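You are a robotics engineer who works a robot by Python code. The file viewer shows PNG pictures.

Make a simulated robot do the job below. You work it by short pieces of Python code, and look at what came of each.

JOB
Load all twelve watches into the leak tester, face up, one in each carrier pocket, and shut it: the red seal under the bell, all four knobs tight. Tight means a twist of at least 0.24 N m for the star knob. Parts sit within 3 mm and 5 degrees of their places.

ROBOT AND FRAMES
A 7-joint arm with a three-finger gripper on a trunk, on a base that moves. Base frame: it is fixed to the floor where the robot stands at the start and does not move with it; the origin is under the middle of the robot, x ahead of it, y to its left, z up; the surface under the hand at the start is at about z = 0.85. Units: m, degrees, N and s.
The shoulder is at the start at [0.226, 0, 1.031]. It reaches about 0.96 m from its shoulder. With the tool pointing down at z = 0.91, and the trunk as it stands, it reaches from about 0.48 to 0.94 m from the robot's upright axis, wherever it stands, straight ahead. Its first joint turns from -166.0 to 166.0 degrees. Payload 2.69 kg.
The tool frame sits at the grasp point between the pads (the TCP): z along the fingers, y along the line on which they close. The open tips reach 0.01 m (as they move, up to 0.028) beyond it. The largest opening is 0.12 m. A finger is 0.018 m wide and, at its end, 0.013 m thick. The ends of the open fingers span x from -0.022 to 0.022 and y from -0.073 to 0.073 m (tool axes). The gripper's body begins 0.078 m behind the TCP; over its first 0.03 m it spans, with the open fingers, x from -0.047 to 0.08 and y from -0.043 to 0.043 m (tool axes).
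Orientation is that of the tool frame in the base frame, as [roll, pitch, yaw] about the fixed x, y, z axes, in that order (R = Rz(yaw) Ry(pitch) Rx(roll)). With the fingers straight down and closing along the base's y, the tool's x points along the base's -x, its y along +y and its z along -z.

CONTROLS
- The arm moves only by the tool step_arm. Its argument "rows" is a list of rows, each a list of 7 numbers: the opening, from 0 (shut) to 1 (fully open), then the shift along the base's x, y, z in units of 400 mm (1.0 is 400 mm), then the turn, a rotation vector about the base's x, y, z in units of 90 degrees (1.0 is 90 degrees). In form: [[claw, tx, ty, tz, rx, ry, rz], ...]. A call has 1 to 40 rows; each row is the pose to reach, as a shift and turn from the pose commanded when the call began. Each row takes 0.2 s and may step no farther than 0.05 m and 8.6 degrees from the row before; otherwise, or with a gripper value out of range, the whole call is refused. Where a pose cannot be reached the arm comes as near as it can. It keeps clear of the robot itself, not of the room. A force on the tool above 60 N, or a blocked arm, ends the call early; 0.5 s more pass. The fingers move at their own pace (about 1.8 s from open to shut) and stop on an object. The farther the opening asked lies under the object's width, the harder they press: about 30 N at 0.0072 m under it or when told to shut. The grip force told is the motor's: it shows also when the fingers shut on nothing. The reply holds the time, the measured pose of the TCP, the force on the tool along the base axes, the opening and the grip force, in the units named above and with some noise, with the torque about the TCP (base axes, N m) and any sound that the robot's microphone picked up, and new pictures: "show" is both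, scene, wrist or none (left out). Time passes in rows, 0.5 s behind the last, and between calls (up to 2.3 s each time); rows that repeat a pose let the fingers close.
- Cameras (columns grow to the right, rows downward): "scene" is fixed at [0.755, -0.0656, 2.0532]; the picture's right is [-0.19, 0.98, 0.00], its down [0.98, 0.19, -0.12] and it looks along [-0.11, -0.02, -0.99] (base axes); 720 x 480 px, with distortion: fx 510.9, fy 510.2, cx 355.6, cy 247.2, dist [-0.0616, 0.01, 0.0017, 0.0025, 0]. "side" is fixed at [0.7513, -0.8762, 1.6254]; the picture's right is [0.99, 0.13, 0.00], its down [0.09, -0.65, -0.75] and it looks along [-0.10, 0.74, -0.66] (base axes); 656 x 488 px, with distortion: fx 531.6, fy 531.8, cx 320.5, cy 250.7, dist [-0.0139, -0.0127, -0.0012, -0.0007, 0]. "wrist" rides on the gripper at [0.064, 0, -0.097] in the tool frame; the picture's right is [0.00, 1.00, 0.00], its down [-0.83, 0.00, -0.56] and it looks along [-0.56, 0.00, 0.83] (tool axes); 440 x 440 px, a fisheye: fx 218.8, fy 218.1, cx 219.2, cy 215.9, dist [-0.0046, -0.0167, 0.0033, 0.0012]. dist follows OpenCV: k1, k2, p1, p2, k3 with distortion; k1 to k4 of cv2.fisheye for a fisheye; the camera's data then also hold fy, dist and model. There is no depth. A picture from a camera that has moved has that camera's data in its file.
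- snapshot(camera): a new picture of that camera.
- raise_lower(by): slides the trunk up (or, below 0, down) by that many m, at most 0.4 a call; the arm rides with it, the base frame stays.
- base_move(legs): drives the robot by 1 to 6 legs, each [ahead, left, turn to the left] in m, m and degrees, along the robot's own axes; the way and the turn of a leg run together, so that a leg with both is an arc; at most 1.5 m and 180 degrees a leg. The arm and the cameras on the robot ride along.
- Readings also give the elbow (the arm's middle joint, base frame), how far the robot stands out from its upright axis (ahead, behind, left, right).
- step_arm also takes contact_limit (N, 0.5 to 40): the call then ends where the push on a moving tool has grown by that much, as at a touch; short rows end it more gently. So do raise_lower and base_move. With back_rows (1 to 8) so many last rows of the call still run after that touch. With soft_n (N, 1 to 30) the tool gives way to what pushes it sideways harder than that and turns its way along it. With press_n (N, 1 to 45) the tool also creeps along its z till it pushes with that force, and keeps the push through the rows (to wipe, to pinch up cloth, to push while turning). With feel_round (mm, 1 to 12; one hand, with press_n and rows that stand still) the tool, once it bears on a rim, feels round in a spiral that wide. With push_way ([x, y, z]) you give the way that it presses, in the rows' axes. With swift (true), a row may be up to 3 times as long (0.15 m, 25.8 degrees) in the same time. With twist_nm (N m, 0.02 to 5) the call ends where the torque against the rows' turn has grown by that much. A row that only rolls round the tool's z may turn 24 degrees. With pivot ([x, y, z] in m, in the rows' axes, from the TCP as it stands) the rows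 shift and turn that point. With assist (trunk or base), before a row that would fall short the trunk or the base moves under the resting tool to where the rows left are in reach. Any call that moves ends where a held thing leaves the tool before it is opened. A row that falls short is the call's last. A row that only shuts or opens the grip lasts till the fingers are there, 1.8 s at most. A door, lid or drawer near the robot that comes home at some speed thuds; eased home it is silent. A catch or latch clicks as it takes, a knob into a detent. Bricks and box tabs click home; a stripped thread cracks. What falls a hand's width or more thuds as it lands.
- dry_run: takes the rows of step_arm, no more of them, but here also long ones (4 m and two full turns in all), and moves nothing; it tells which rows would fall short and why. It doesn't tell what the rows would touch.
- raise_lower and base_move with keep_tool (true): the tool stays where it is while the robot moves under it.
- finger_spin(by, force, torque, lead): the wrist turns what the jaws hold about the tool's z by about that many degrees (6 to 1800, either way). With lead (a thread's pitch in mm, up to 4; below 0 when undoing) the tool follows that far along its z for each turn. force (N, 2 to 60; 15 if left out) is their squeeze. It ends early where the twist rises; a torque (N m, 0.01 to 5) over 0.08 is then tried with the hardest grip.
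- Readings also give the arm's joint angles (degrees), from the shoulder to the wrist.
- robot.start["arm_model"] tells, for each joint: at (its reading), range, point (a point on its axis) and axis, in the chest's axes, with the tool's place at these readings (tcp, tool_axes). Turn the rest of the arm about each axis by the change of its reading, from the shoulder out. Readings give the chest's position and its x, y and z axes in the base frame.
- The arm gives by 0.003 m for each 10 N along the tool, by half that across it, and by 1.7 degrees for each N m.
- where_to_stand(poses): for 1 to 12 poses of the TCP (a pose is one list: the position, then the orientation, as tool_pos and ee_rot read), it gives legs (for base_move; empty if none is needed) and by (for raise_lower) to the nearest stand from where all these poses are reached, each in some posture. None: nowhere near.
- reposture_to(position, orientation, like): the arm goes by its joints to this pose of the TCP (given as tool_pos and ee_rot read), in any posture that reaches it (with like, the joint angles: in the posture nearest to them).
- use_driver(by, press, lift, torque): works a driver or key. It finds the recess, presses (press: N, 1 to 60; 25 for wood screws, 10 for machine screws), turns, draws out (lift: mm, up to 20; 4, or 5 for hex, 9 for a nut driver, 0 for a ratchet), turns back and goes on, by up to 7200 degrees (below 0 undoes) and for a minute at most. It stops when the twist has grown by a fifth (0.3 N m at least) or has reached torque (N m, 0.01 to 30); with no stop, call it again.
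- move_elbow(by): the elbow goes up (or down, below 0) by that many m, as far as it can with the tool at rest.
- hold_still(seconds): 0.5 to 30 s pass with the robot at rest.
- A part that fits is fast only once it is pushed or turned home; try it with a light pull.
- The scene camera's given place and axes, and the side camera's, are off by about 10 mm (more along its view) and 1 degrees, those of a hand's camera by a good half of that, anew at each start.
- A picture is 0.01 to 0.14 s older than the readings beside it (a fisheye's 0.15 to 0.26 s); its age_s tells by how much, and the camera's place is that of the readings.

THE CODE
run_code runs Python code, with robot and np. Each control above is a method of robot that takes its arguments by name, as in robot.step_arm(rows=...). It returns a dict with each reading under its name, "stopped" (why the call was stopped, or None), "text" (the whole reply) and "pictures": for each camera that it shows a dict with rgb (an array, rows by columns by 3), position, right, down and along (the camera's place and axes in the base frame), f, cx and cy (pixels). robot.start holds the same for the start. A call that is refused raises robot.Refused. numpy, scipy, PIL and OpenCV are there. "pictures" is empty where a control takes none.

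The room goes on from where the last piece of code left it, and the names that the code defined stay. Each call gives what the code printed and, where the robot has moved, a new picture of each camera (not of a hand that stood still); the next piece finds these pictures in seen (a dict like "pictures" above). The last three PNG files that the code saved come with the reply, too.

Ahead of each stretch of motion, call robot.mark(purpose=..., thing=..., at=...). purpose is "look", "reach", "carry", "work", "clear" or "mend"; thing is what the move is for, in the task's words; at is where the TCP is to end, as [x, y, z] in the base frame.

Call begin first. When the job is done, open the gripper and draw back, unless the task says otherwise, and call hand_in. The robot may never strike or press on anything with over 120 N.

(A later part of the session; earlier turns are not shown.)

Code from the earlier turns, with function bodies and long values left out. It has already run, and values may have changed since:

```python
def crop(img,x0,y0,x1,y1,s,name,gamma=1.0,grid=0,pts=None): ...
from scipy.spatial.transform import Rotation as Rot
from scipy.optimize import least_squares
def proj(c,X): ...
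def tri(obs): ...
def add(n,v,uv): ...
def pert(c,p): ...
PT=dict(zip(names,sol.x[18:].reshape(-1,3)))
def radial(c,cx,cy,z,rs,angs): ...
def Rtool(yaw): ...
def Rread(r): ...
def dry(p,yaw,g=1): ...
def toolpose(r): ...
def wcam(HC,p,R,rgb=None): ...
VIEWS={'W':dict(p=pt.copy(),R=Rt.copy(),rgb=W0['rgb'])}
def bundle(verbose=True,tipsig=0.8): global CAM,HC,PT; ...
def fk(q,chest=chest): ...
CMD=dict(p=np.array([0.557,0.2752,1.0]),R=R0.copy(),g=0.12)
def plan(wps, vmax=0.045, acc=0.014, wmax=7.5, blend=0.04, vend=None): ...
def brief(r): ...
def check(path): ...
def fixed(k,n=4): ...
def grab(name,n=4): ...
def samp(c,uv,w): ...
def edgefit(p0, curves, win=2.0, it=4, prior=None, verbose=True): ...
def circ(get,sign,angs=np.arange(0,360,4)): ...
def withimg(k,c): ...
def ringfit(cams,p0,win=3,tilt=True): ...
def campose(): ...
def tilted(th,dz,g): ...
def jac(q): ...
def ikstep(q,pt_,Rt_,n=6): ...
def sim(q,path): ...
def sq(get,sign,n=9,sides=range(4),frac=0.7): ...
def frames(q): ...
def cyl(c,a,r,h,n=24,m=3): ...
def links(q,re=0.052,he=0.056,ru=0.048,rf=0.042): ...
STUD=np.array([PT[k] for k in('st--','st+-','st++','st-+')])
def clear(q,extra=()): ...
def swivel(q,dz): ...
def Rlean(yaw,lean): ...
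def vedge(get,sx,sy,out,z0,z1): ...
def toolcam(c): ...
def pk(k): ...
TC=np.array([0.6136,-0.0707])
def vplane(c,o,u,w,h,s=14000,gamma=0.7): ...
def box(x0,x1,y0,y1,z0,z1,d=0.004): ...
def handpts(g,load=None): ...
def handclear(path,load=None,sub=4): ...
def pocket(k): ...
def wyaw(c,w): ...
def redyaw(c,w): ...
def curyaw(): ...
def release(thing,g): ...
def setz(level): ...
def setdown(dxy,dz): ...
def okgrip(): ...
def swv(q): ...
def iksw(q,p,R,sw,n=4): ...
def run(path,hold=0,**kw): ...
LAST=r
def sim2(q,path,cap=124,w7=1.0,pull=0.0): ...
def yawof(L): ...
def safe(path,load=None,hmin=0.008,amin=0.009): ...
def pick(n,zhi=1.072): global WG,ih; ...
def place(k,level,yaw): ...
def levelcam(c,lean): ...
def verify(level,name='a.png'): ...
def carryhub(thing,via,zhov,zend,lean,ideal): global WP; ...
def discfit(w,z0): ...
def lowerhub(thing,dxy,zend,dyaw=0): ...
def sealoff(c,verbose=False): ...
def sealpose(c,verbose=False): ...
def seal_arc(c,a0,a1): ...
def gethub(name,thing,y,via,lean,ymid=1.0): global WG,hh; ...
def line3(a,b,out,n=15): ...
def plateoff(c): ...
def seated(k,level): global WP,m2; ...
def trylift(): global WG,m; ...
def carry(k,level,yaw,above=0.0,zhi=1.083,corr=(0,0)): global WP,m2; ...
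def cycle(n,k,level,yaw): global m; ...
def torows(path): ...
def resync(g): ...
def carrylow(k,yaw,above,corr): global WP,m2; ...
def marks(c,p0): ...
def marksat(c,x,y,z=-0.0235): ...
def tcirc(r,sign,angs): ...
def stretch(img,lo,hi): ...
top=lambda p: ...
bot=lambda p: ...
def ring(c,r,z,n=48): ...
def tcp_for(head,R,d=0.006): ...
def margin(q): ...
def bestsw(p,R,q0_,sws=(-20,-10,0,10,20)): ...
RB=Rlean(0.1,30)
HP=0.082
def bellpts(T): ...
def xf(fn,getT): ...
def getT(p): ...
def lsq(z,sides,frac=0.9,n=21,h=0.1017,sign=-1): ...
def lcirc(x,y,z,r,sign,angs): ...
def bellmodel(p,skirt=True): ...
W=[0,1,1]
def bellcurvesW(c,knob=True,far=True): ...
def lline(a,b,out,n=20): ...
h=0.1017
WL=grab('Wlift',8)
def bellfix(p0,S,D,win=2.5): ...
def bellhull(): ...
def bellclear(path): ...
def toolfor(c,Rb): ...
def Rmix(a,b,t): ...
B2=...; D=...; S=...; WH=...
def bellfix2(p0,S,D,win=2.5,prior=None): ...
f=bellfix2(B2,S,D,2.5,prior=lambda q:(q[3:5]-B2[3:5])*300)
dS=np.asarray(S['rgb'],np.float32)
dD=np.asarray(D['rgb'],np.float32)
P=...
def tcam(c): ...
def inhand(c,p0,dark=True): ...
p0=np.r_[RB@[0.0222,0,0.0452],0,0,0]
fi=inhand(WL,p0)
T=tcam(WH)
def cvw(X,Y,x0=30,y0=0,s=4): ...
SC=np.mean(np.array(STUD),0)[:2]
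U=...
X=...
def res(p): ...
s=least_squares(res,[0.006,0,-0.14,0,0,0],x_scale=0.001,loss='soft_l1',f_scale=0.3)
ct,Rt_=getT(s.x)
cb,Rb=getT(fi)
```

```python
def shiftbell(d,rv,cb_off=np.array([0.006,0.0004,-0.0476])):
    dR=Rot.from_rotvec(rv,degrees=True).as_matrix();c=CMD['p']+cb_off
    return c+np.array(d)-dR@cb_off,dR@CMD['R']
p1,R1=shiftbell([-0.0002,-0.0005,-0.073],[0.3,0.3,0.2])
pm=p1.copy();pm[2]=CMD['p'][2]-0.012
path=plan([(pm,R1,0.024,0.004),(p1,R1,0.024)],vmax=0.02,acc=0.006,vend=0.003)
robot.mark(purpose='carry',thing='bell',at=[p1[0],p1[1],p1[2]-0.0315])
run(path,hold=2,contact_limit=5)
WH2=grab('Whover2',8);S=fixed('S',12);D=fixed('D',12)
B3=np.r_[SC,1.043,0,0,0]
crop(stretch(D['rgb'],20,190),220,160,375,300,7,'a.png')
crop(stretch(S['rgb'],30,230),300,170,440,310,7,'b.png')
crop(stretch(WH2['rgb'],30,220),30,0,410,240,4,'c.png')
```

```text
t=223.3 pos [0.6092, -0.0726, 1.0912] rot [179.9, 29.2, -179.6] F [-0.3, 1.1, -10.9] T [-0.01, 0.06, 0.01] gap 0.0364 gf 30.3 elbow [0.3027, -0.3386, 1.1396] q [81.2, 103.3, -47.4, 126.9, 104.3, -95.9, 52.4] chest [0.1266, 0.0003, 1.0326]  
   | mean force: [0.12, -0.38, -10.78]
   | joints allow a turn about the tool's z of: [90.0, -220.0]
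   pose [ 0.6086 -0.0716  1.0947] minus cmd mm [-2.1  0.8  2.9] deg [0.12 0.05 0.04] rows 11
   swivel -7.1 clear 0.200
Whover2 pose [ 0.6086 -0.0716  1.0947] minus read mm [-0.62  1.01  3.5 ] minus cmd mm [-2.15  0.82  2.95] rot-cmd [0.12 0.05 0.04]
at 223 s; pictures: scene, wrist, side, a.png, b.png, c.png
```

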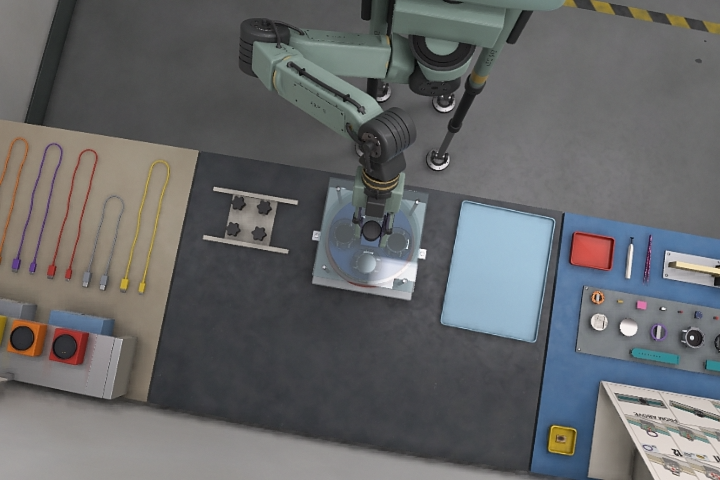

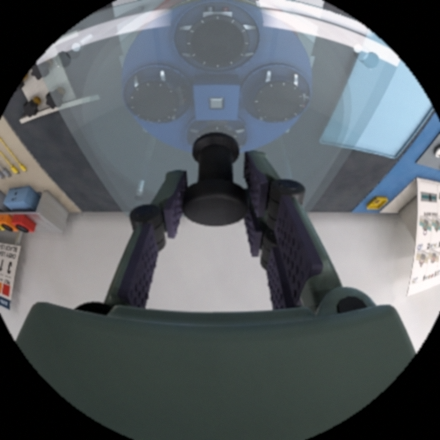

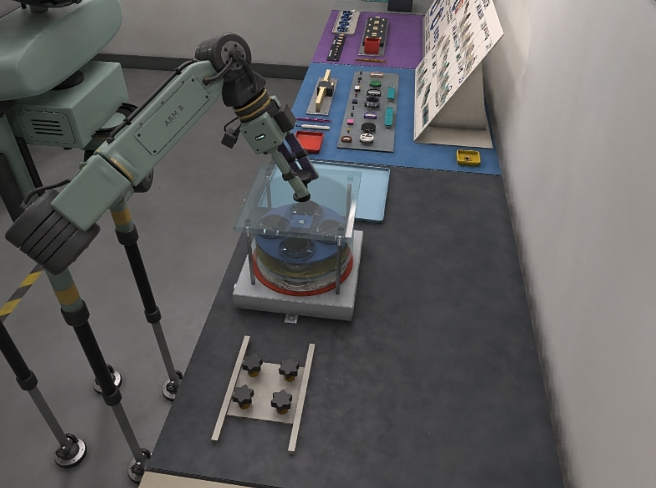

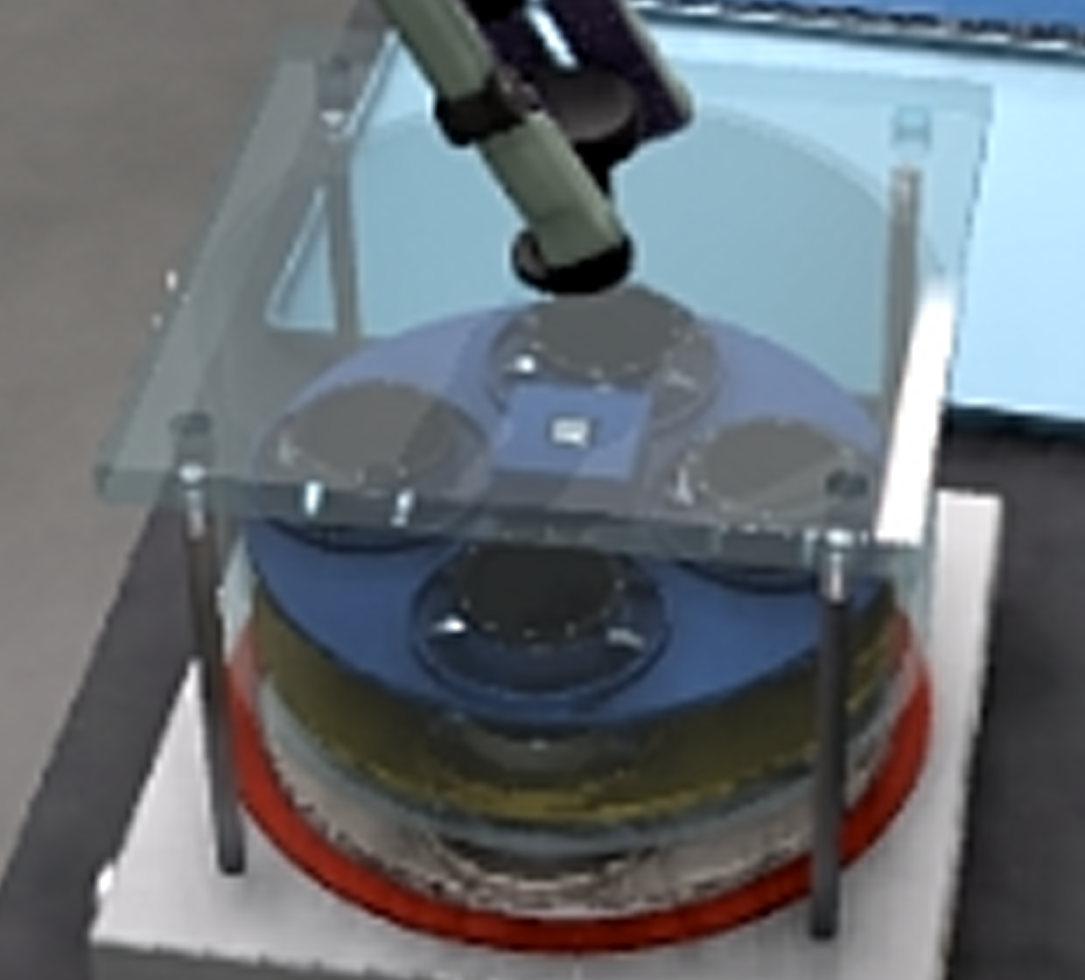

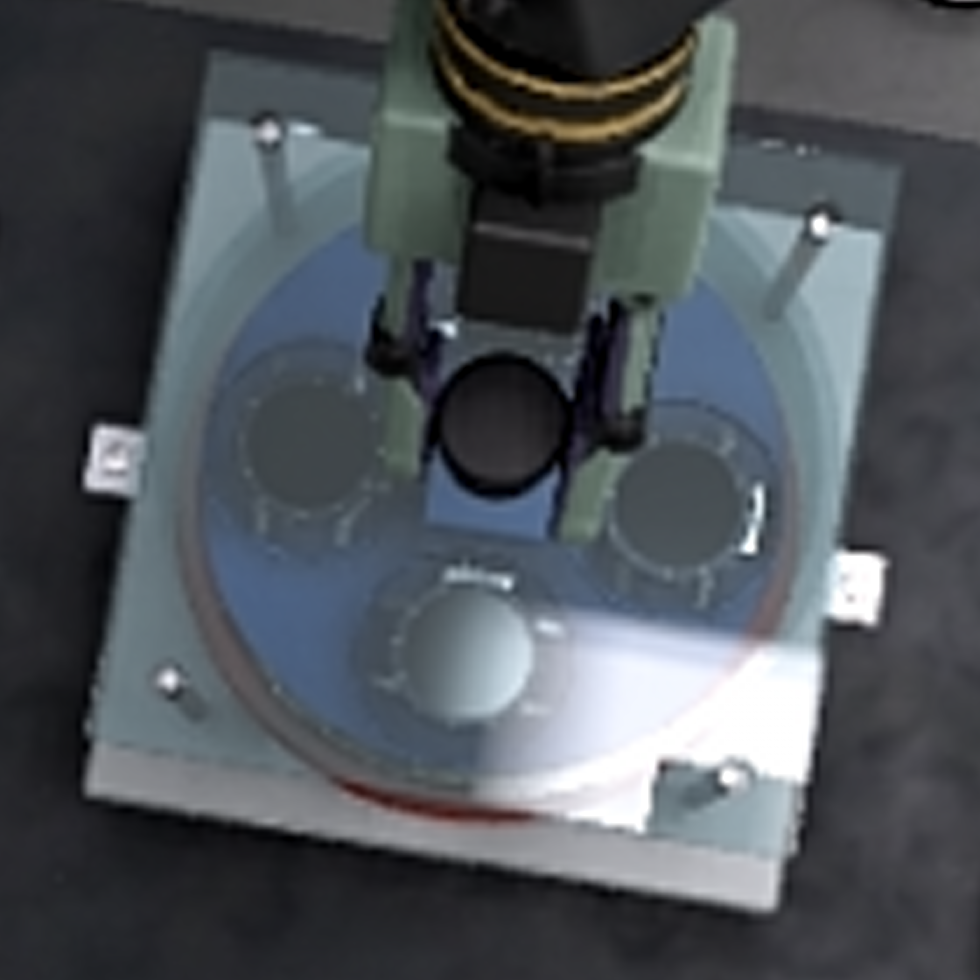

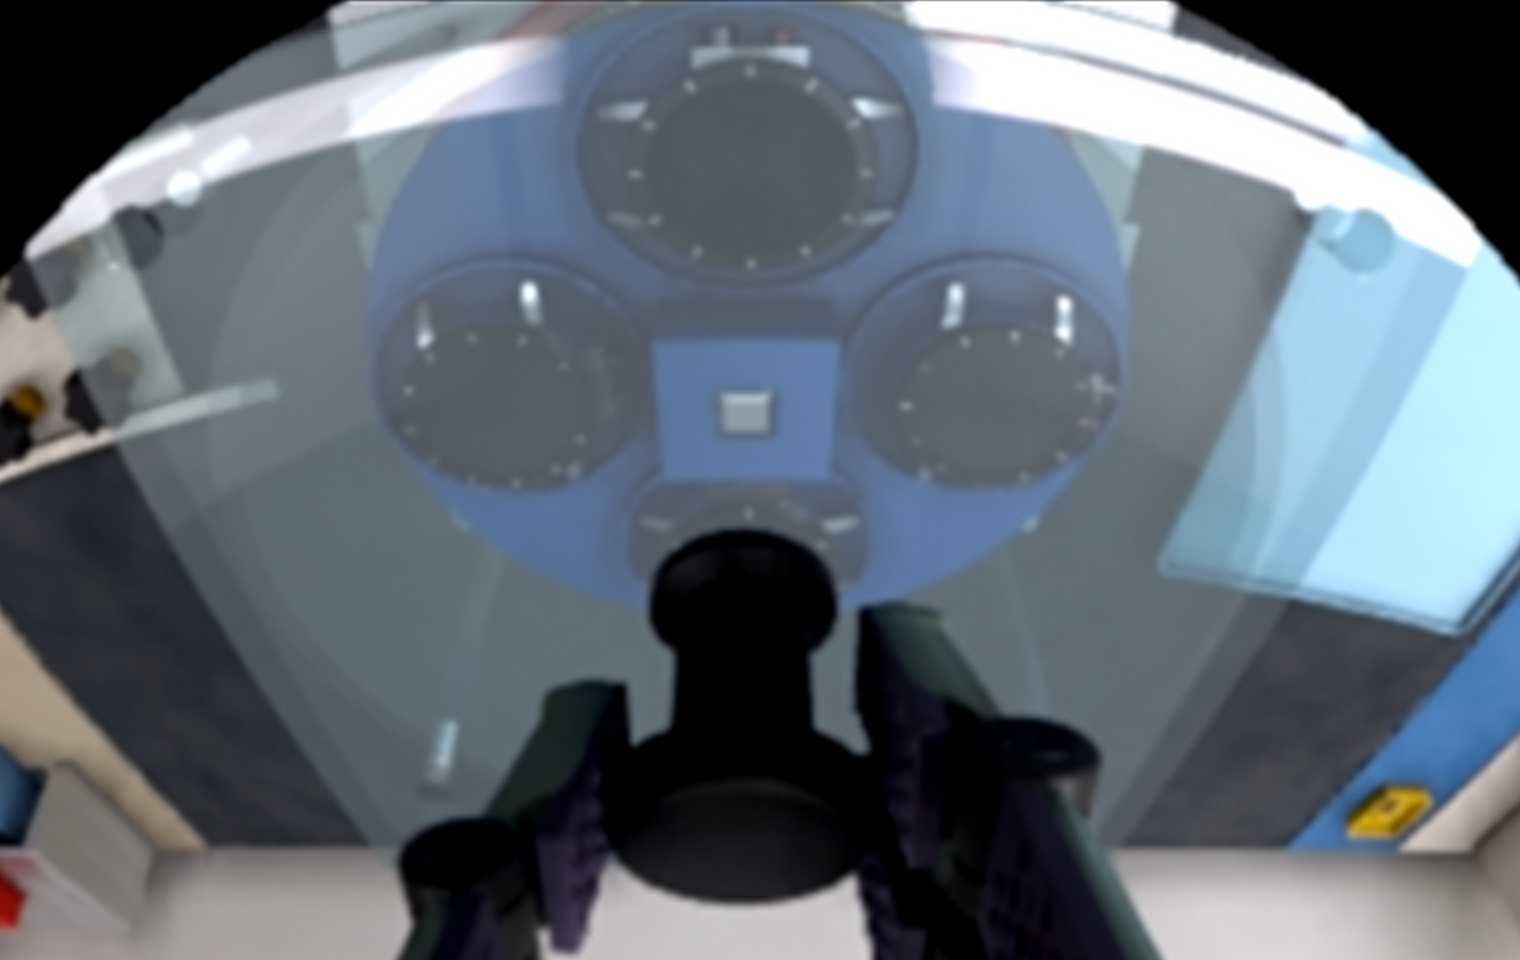

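```python
cD=lambda X,Y:cvw(X,Y,220,160,7);cS=lambda X,Y:cvw(X,Y,300,170,7)
ST=[]
for a,b in [((268,131),(191,471)),((170,680),(835,539)),((730,776),(906,174)),((820,224),(332,117))]:
    X_,e=tri([(S,cS(*a)),(D,cD(*b))]);ST.append(X_);print(X_,e)
ST=np.array(ST);SC=ST.mean(0)[:2];d=ST[:,:2]-SC;L=np.array([[-1,-1],[1,-1],[1,1],[-1,1]])
print('stud centre',SC,'yaw',np.degrees(np.sum(L[:,0]*d[:,1]-L[:,1]*d[:,0])/np.sum(L*d)),'half pitch',np.sum(L*d)/8)
G=[1,1,1]
cs=[(S,lline([-0.095,-h,0],[-0.02,-h,0],[0,1,0],14),W,'grad'),(S,lline([0.02,-h,0],[0.095,-h,0],[0,1,0],14),W,'grad'),
    (S,lline([-0.095,h,0],[-0.02,h,0],[0,-1,0],14),W,'grad'),(S,lline([0.06,h,0],[0.095,h,0],[0,-1,0],8),W,'grad'),
    (S,lline([h,0.035,0],[h,0.05,0],[-1,0,0],6),G,'grad'),(S,lline([h,-0.095,0],[h,-0.04,0],[1,0,0],12),[1,0,0],'grad'),(S,lline([h,0.06,0],[h,0.09,0],[1,0,0],8),[1,0,0],'grad'),
    (S,lline([-h,-0.095,0],[-h,-0.055,0],[1,0,0],10),W,'grad'),(S,lline([-h,0.06,0],[-h,0.095,0],[1,0,0],10),W,'grad'),
    (D,lline([h,0.03,0],[h,0.095,0],[1,0,0],14),G,'grad'),(D,lline([0.03,h,0],[0.095,h,0],[0,1,0],14),G,'grad'),
    (D,lline([-0.05,-h,-0.012],[0.08,-h,-0.012],[0,1,0],24),[1,0,0],'grad'),(D,lline([-h,-0.095,0],[-h,0.095,0],[1,0,0],30),[-1,0.5,1],'grad'),
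    (D,lcirc(0,0,0.0,0.015,1,np.arange(190,360,10)),G,'grad'),(D,lcirc(HP,-HP,0,0.005,1,np.arange(0,360,20)),G,'grad'),(D,lcirc(-HP,-HP,0,0.005,1,np.arange(0,360,20)),G,'grad'),(D,lcirc(HP,HP,0,0.005,1,np.arange(0,360,20)),G,'grad')]
f=edgefit(B3,cs,win=2,prior=lambda q:q[3:5]*200);print('fixed',np.round((f[:2]-SC)*1000,1),f[2],np.degrees(f[3:]))
crop(stretch(D['rgb'],20,190),220,160,375,300,7,'a.png',pts=proj(D,bellmodel(f)))
crop(stretch(S['rgb'],30,230),300,170,440,310,7,'b.png',pts=proj(S,bellmodel(f,False)))
T=tcam(WH2)
U=np.array([cvw(184,187),cvw(1311,194),cvw(438,772),cvw(745,415)]);X=np.array([[-HP,-HP,0],[-HP,HP,0],[HP,-HP,0],[0,0,-0.038]])
s=least_squares(lambda p:np.r_[(proj(T,getT(p)[0]+X@getT(p)[1].T)-U).ravel(),(p[3:5]-fi[3:5])*20],[0.006,0,-0.065,0,0,0],x_scale=0.001);ct,Rt_=getT(s.x);cb,Rb=getT(fi)
print('wrist',np.round(Rt_.T@(cb-ct)*1000,1),Rot.from_matrix(Rt_.T@Rb).as_rotvec(degrees=True),np.round(s.fun,1))
```

```text
[ 0.5309 -0.1528  1.0272] [array([-0. ,  0.1]), array([-0.1, -0. ])]
[ 0.6943 -0.1524  1.0259] [array([ 0. , -0.2]), array([0.3, 0. ])]
[0.6945 0.0115 1.0247] [array([-0.,  0.]), array([-0., -0.])]
[0.5305 0.0113 1.0264] [array([-0.,  0.]), array([-0., -0.])]
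stud centre [ 0.6126 -0.0706] yaw 0.06521876247859945 half pitch 0.08192953595768428
[ 0.6148 -0.0702  1.0432  0.004  -0.0075  0.0007] n [14, 12, 14, 8, 6, 11, 8, 10, 9, 14, 14, 24, 24, 17, 15, 18, 14] mad px [0.36, 0.2, 1.35, 0.13, 0.89, 0.56, 0.12, 0.2, 0.33, 0.22, 0.07, 0.27, 1.71, 0.14, 0.27, 0.18, 0.64]
fixed [2.3 0.4] 1.0431981184450612 [ 0.23   -0.4314  0.0375]
wrist [ 0.4  0.3 17.3] [ 0.1321 -0.3112  0.1063] [ 0.1  0.   0.  -0.1 -0.1 -0.  -0.   0.  -0.   0.1]
at 223 s; pictures: a.png, b.png
```

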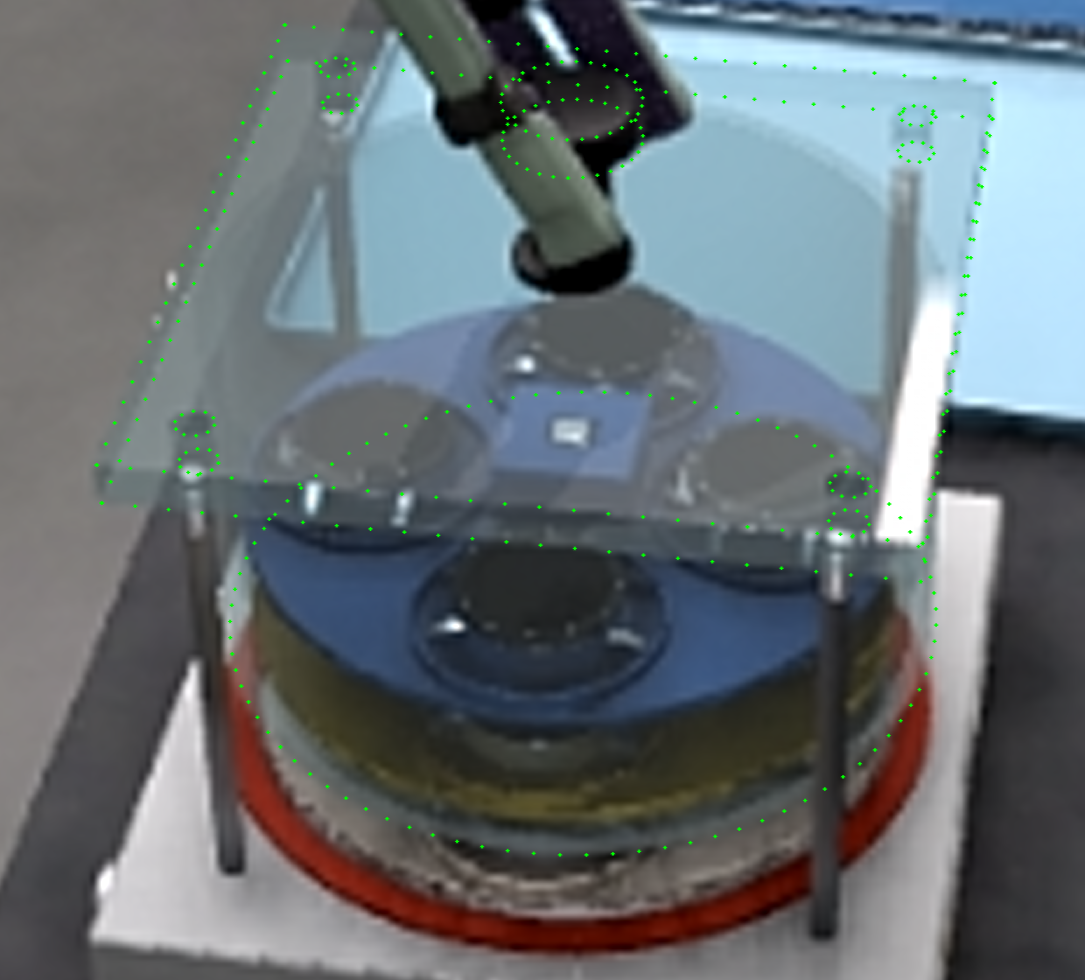

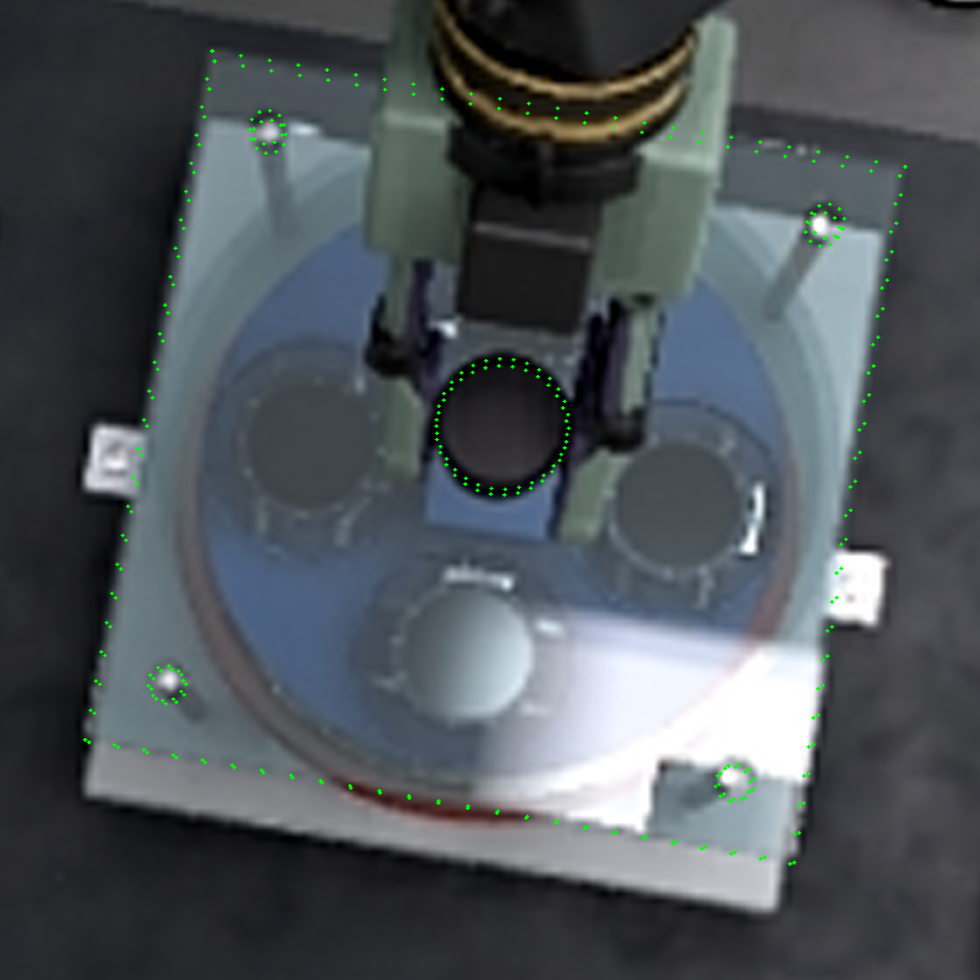

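```python
Z0=CMD['p'][2]
p1,R1=shiftbell([-0.0008,-0.0003,-0.0335],[-0.1,0.3,-0.05])
def at(dz): q=p1.copy();q[2]=Z0-dz;return (q,R1,0.024)
path=[at(d) for d in (0.001,0.0025,0.004,0.0055,0.007,0.009,0.012,0.016,0.02,0.024,0.027,0.029,0.0305,0.032,0.0335)]
robot.mark(purpose='carry',thing='bell',at=list(p1))
r=run(path,hold=1,contact_limit=7)
print('went down',Z0-CMD['p'][2])
WH3=grab('Whover3',6);S=fixed('S',8);D=fixed('D',12)
crop(stretch(D['rgb'],20,190),220,175,375,315,7,'a.png')
crop(stretch(WH3['rgb'],30,220),30,0,410,240,4,'c.png')
```

```text
t=227.1 pos [0.6083, -0.0716, 1.0585] rot [-179.9, 29.0, -179.5] F [-0.7, 1.2, -8.1] T [-0.01, -0.04, 0.02] gap 0.0364 gf 30.1 elbow [0.2998, -0.3447, 1.1207] q [82.3, 100.8, -50.7, 131.1, 101.3, -93.8, 53.6] chest [0.1264, 0.0004, 1.0326]  
   | joints allow a turn about the tool's z of: [120.0, -220.0]
   pose [ 0.6068 -0.0714  1.0611] minus cmd mm [-3.4  1.2  2.9] deg [0.13 0.01 0.  ] rows 16
   swivel -6.5 clear 0.177
went down 0.033500000000000085
Whover3 pose [ 0.6068 -0.0714  1.0611] minus read mm [-1.55  0.18  2.63] minus cmd mm [-3.43  1.2   2.88] rot-cmd [0.13 0.01 0.  ]
at 227 s; pictures: scene, wrist, side, a.png, c.png
```

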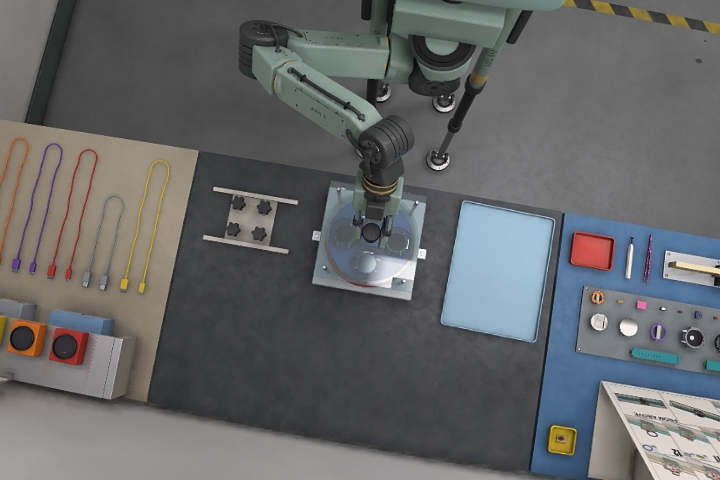

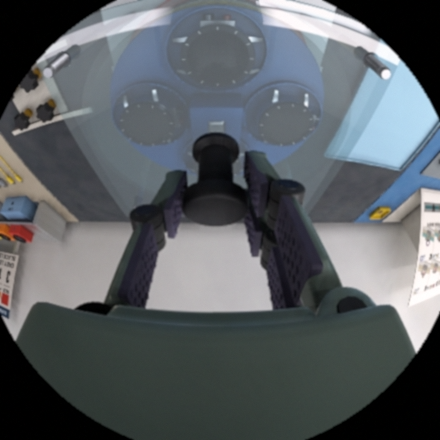

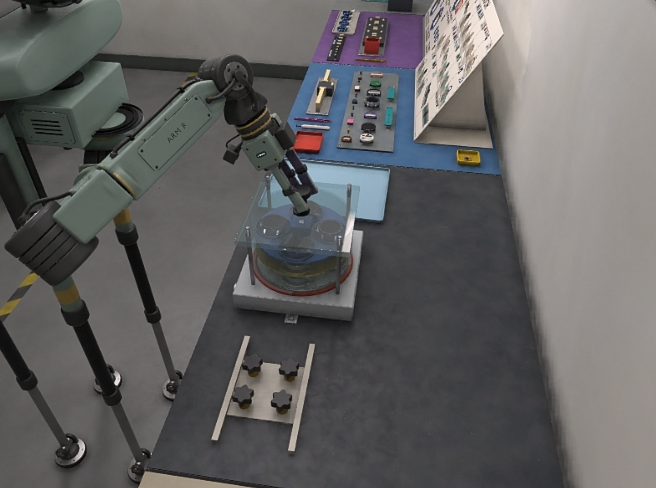

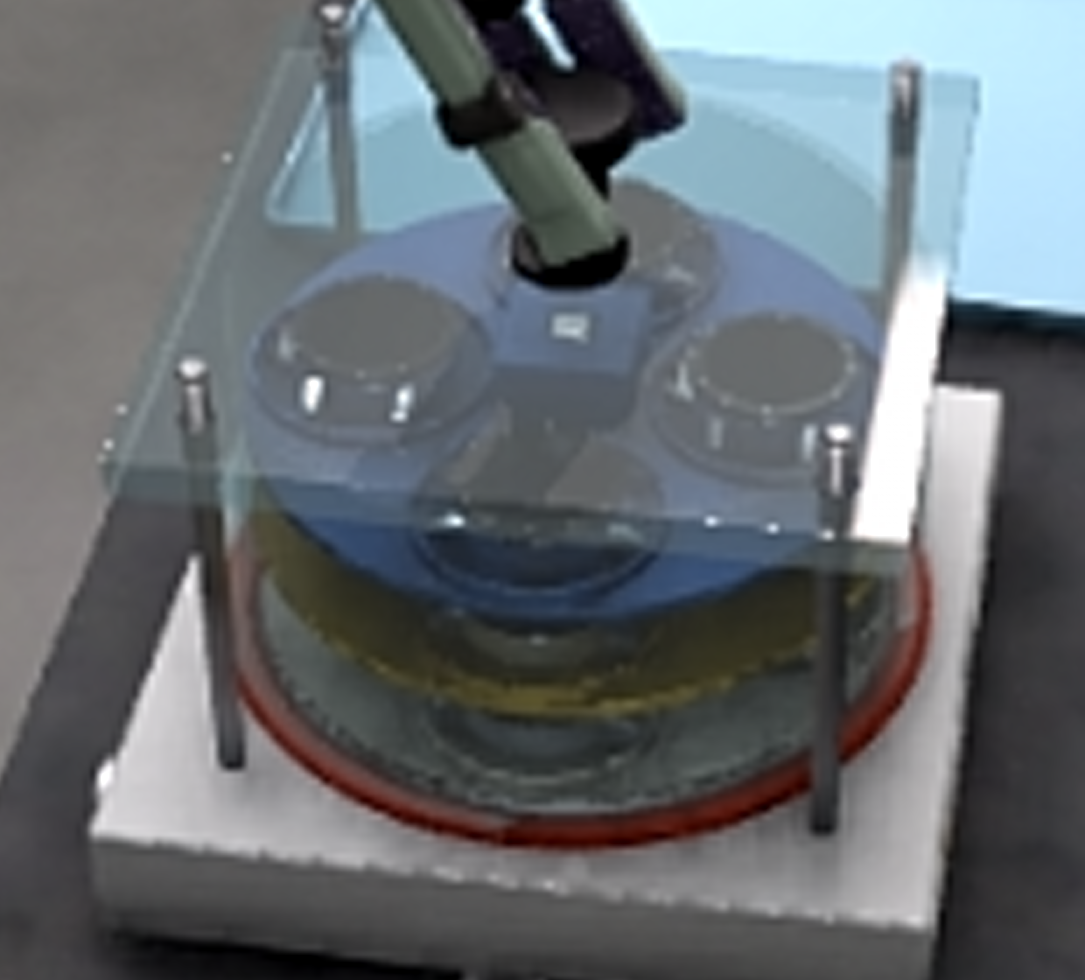

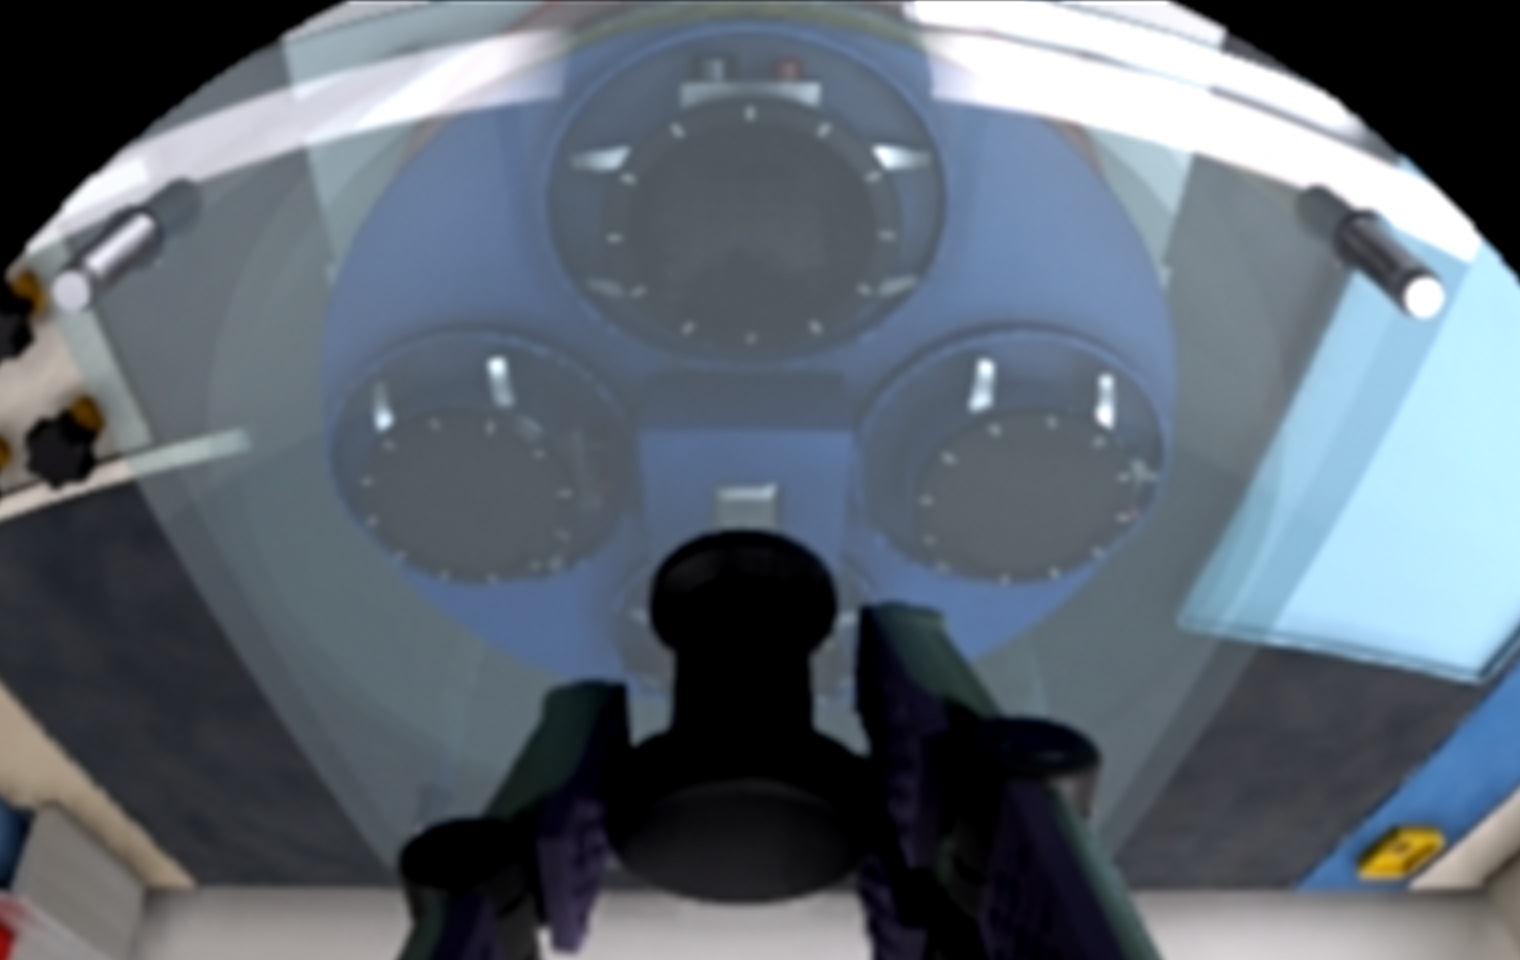

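```python
p=CMD['p'].copy()
robot.mark(purpose='carry',thing='bell',at=list(p-[0,0,0.0025]))
r=run([(p-[0,0,d],CMD['R'],0.024) for d in (0.0009,0.0018,0.0025)],hold=2,contact_limit=11)
```

```text
t=228.3 pos [0.6081, -0.0714, 1.0583] rot [-179.9, 29.1, -179.5] F [-1.4, 3.9, 1.4] T [-0.42, 0.07, -0.25] gap 0.0364 gf 30.6 elbow [0.2992, -0.3414, 1.1201] q [82.2, 100.7, -50.8, 131.2, 101.1, -93.8, 53.6] chest [0.1259, 0.0016, 1.0319]  
   | mean force: [-1.56, 3.79, -0.14]
   | joints allow a turn about the tool's z of: [120.0, -220.0]
   pose [ 0.6065 -0.0712  1.0609] minus cmd mm [-3.7  1.4  5.1] deg [ 0.06 -0.08  0.04] rows 5
   swivel -6.6 clear 0.176
at 228 s; pictures: scene, wrist, side
```

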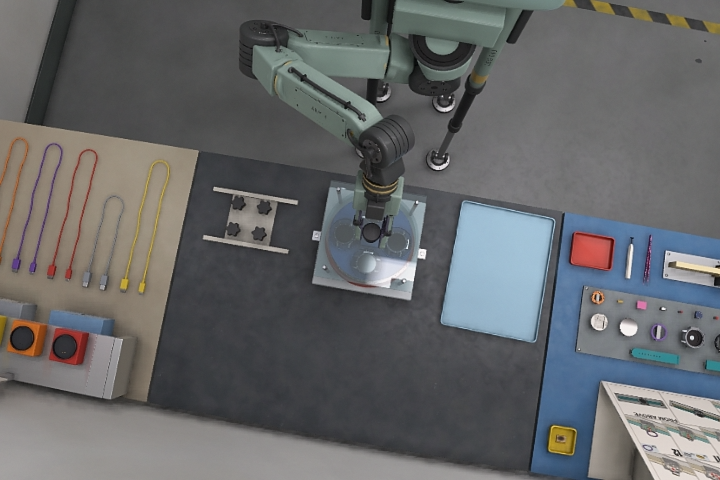

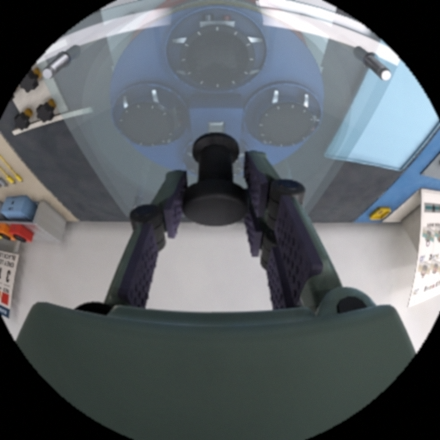

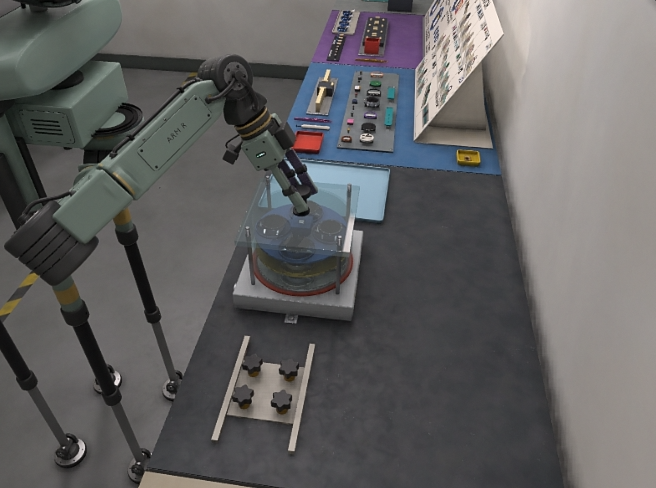

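```python
S=fixed('S',16);D=fixed('D',16)
crop(S['rgb'],215,185,285,250,14,'a.png',gamma=0.7,grid=10)
crop(D['rgb'],220,345,310,425,12,'b.png',gamma=0.7,grid=10)
crop(VIEWS['Wp2']['rgb'],170,250,255,310,12,'c.png',gamma=0.7,grid=10)
print({k:v for k,v in PT.items() if k[0]=='k'})
```

```text
{'k--': array([ 0.5723, -0.3918,  0.8818]), 'k-+': array([ 0.5723, -0.3286,  0.8818]), 'k+-': array([ 0.6348, -0.3912,  0.8818]), 'k++': array([ 0.6348, -0.3284,  0.8817])}
at 228 s; pictures: a.png, b.png, c.png
```

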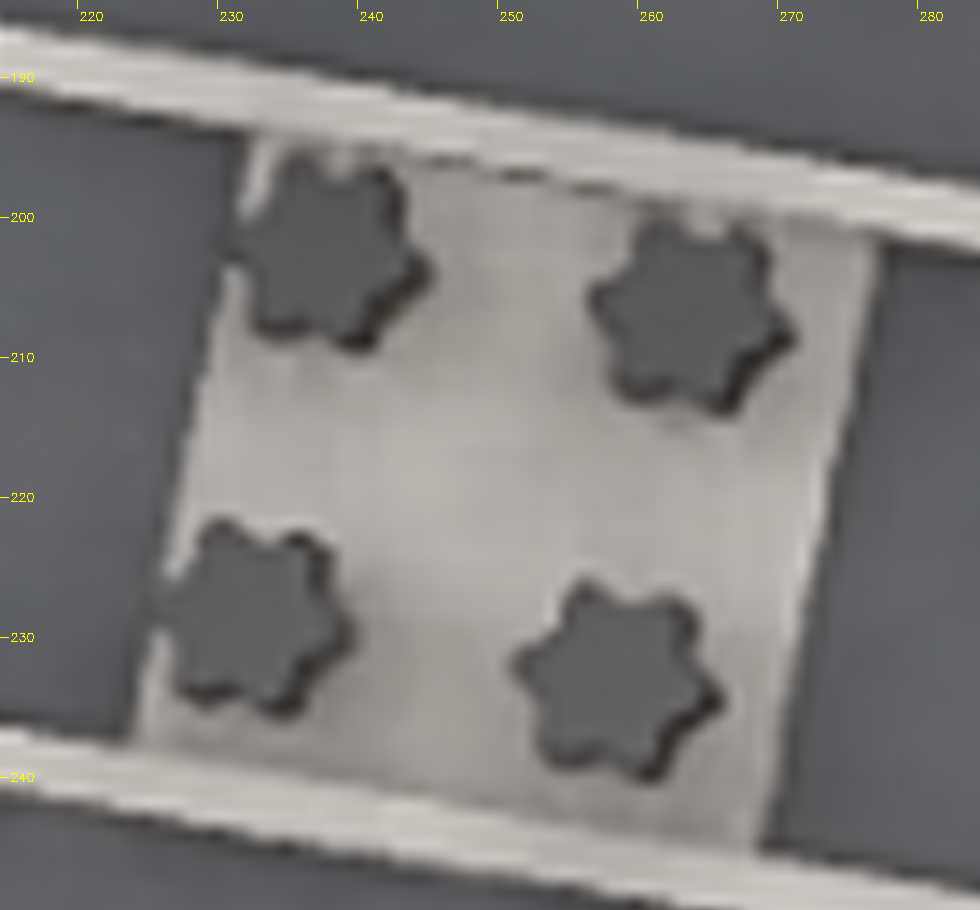

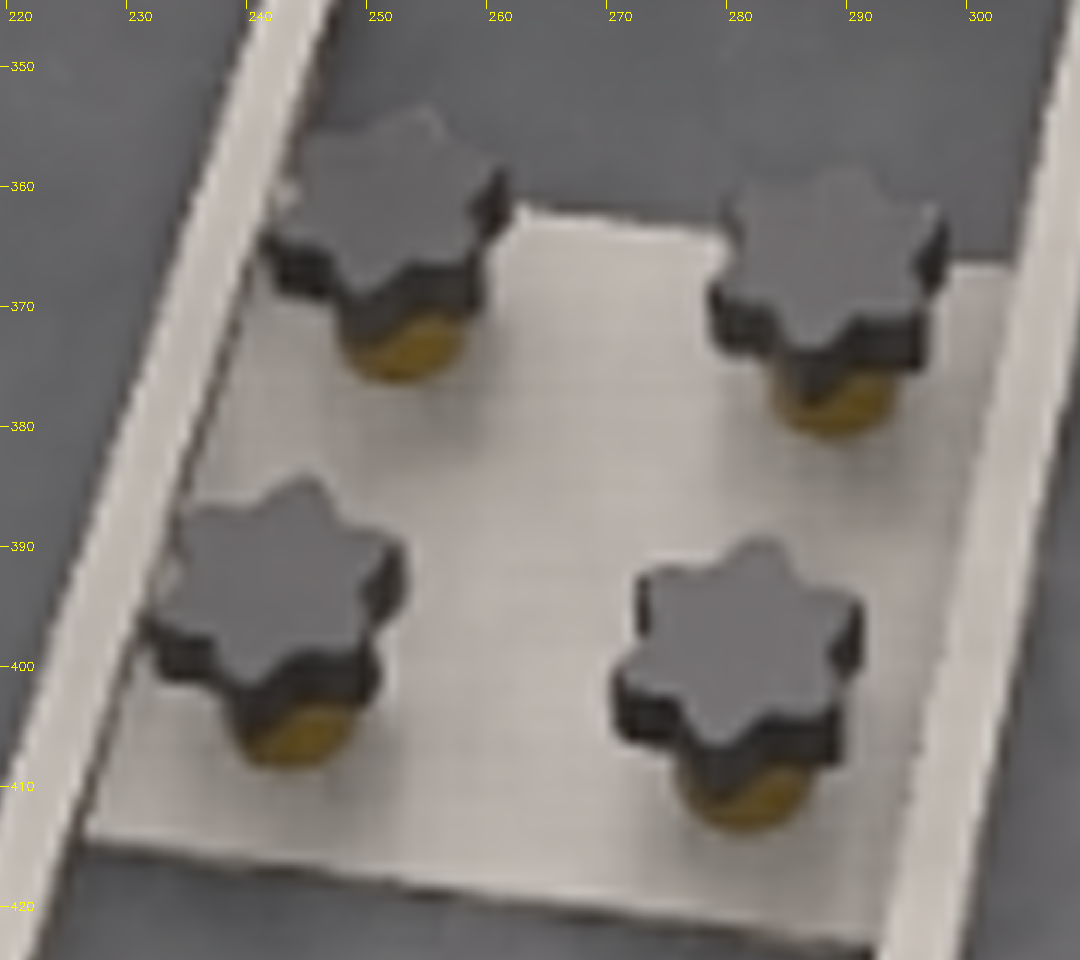

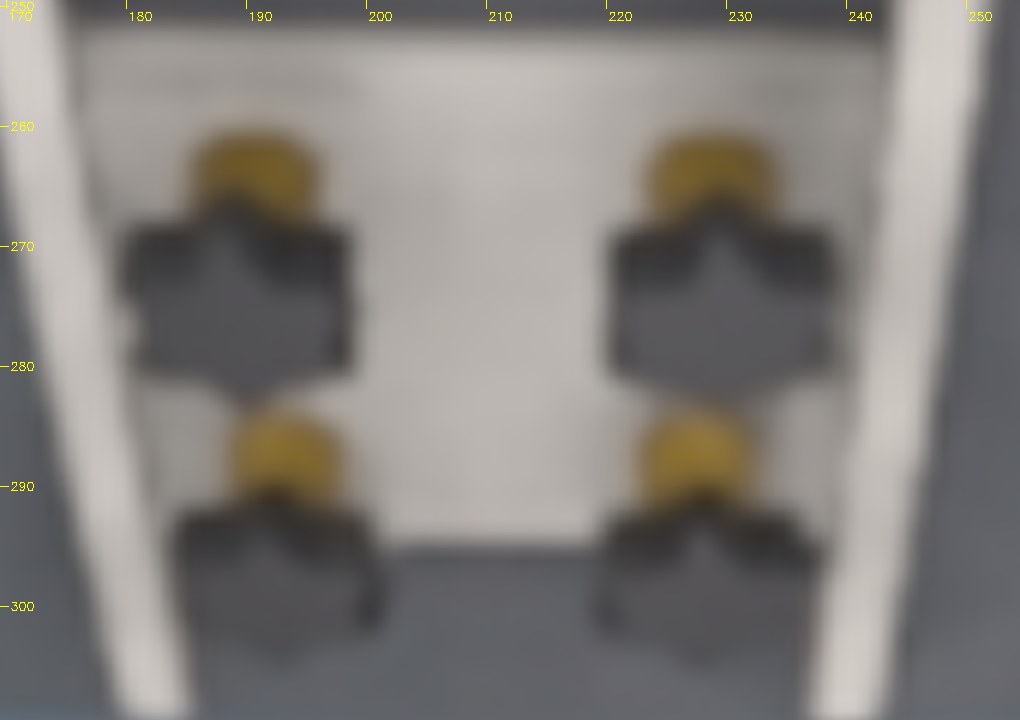

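```python
def star(get,sign,angs=np.arange(0,360,4)):
    a=np.radians(np.asarray(angs,float))
    def fn(p):
        x,y,z,r0,am,t0=get(p)
        def P(a): r=r0+am*np.cos(6*(a-t0));return np.c_[x+r*np.cos(a),y+r*np.sin(a),np.full(len(a),z)]
        X=P(a);t=P(a+1e-3)-X;t/=np.linalg.norm(t,axis=1,keepdims=True);n=np.c_[t[:,1],-t[:,0],0*a]
        return X,X+sign*1e-4*n,X+1e-4*t
    return fn
G=[1,1,1];KN={}
for k in ['k--','k-+','k+-','k++']:
    c=PT[k];top=lambda p:p[:6];bot=lambda p:(p[0],p[1],p[2]-p[6],p[3],p[4],p[5])
    cs=[(S,star(top,1,np.arange(150,330,4)),G,'grad'),(S,star(bot,1,np.arange(0,120,4)),G,'grad'),(D,star(top,-1,np.arange(215,345,4)),G,'grad'),(D,circ(lambda p:(p[0],p[1],p[2]-p[7],p[8]),1,np.arange(200,350,8)),[0,0.5,1],'grad'),(D,star(bot,1,np.r_[np.arange(195,225,4),np.arange(325,345,4)]),G,'grad')]
    if k[2]=='-': cs.append((D,star(top,1,np.arange(20,170,4)),G,'grad'))
    KN[k]=edgefit([c[0],c[1],c[2],0.0148,0.0018,np.radians(30),0.012,0.028,0.01],cs,win=1.5,prior=(None if k[2]=='-' else lambda q:[(q[3]-0.0148)*2e3]))
P=np.vstack([np.vstack([star(lambda p:p[:6],1)(q)[0],ring(q,q[8],q[2]-q[7],30)]) for q in KN.values()])
crop(D['rgb'],220,345,310,425,12,'b.png',gamma=0.7,pts=proj(D,P))
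STUD=[np.r_[SC+[0.0004,0]+0.082*np.array(l),1.026] for l in L]
PT['bk']=np.r_[SC,1.061]
from scipy.spatial import cKDTree
OB=np.vstack([bellhull()+np.r_[SC,1.0105]]+[ring(s,0.017,1.041,12) for s in STUD]+[ring(SC,0.018,1.061,12)]);OBT=cKDTree(OB)
def aclear(q): return OBT.query(np.vstack(links(q)))[0].min()
qn=np.array(LAST['joint angles'])
for s in STUD+[KN['k++'][:3],KN['k--'][:3]]:
    for z in ((1.045,1.10) if s[2]>1 else (0.89,)):
        o=bestsw(np.r_[s[:2],z],Rtool(30),qn,(-20,-10,0,10));print(np.round(s[:2],3),z,[(int(m_),sw,round(float(aclear(q)),3)) for m_,sw,q in o],np.round(o[2][2]))
```

```text
[ 0.5722 -0.3922  0.8831  0.0144  0.002   0.5193  0.0143  0.0319  0.0092] n [38, 30, 33, 19, 11, 35] mad px [0.27, 0.17, 0.15, 0.1, 0.35, 0.19]
[ 0.5721 -0.3288  0.8839  0.015   0.0019  0.5261  0.0136  0.0321  0.0097] n [41, 30, 33, 19, 11] mad px [0.15, 0.1, 0.1, 0.05, 0.11]
[ 0.6349 -0.3921  0.8831  0.0145  0.0021  0.5076  0.0139  0.0313  0.0097] n [37, 30, 33, 19, 12, 38] mad px [0.2, 0.3, 0.19, 0.05, 0.31, 0.2]
[ 0.635  -0.3289  0.8843  0.015   0.0021  0.526   0.0137  0.0319  0.0098] n [45, 30, 33, 19, 12] mad px [0.15, 0.1, 0.15, 0.14, 0.18]
[ 0.531 -0.153] 1.045 [(-7, -20, 0.153), (0, -10, 0.17), (7, 0, 0.183), (9, 10, 0.192)] [  91.  107.  -58.  120.  122. -107.    8.]
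[ 0.531 -0.153] 1.1 [(-10, -20, 0.189), (-3, -10, 0.21), (3, 0, 0.226), (5, 10, 0.238)] [  90.  112.  -53.  113.  127. -112.    7.]
[ 0.695 -0.153] 1.045 [(-7, -20, 0.091), (0, -10, 0.118), (6, 0, 0.144), (8, 10, 0.171)] [  67.  108.  -70.   92.  110. -108.    1.]
[ 0.695 -0.153] 1.1 [(-10, -20, 0.09), (-4, -10, 0.119), (2, 0, 0.147), (4, 10, 0.175)] [  65.  113.  -67.   85.  113. -113.   -1.]
[0.695 0.011] 1.045 [(-7, -20, 0.008), (0, -10, 0.04), (6, 0, 0.075), (8, 10, 0.109)] [  50.  108.  -68.   97.  112. -108.   23.]
[0.695 0.011] 1.1 [(-10, -20, 0.028), (-4, -10, 0.06), (2, 0, 0.094), (4, 10, 0.127)] [  49.  113.  -65.   90.  115. -113.   21.]
[0.531 0.011] 1.045 [(-6, -20, 0.058), (0, -10, 0.101), (8, 0, 0.143), (9, 10, 0.176)] [  66.  107.  -54.  125.  126. -107.   40.]
[0.531 0.011] 1.1 [(-9, -20, 0.068), (-2, -10, 0.111), (3, 0, 0.153), (6, 10, 0.195)] [  65.  111.  -50.  118.  130. -111.   39.]
[ 0.635 -0.329] 0.89 [(3, -20, 0.126), (10, -10, 0.126), (18, 0, 0.126), (19, 10, 0.126)] [ 87.  97. -82.  96.  98. -97. -20.]
[ 0.572 -0.392] 0.89 [(3, -20, 0.182), (10, -10, 0.182), (18, 0, 0.182), (19, 10, 0.182)] [ 97.  97. -82.  97.  98. -97. -30.]
at 228 s; pictures: b.png
```

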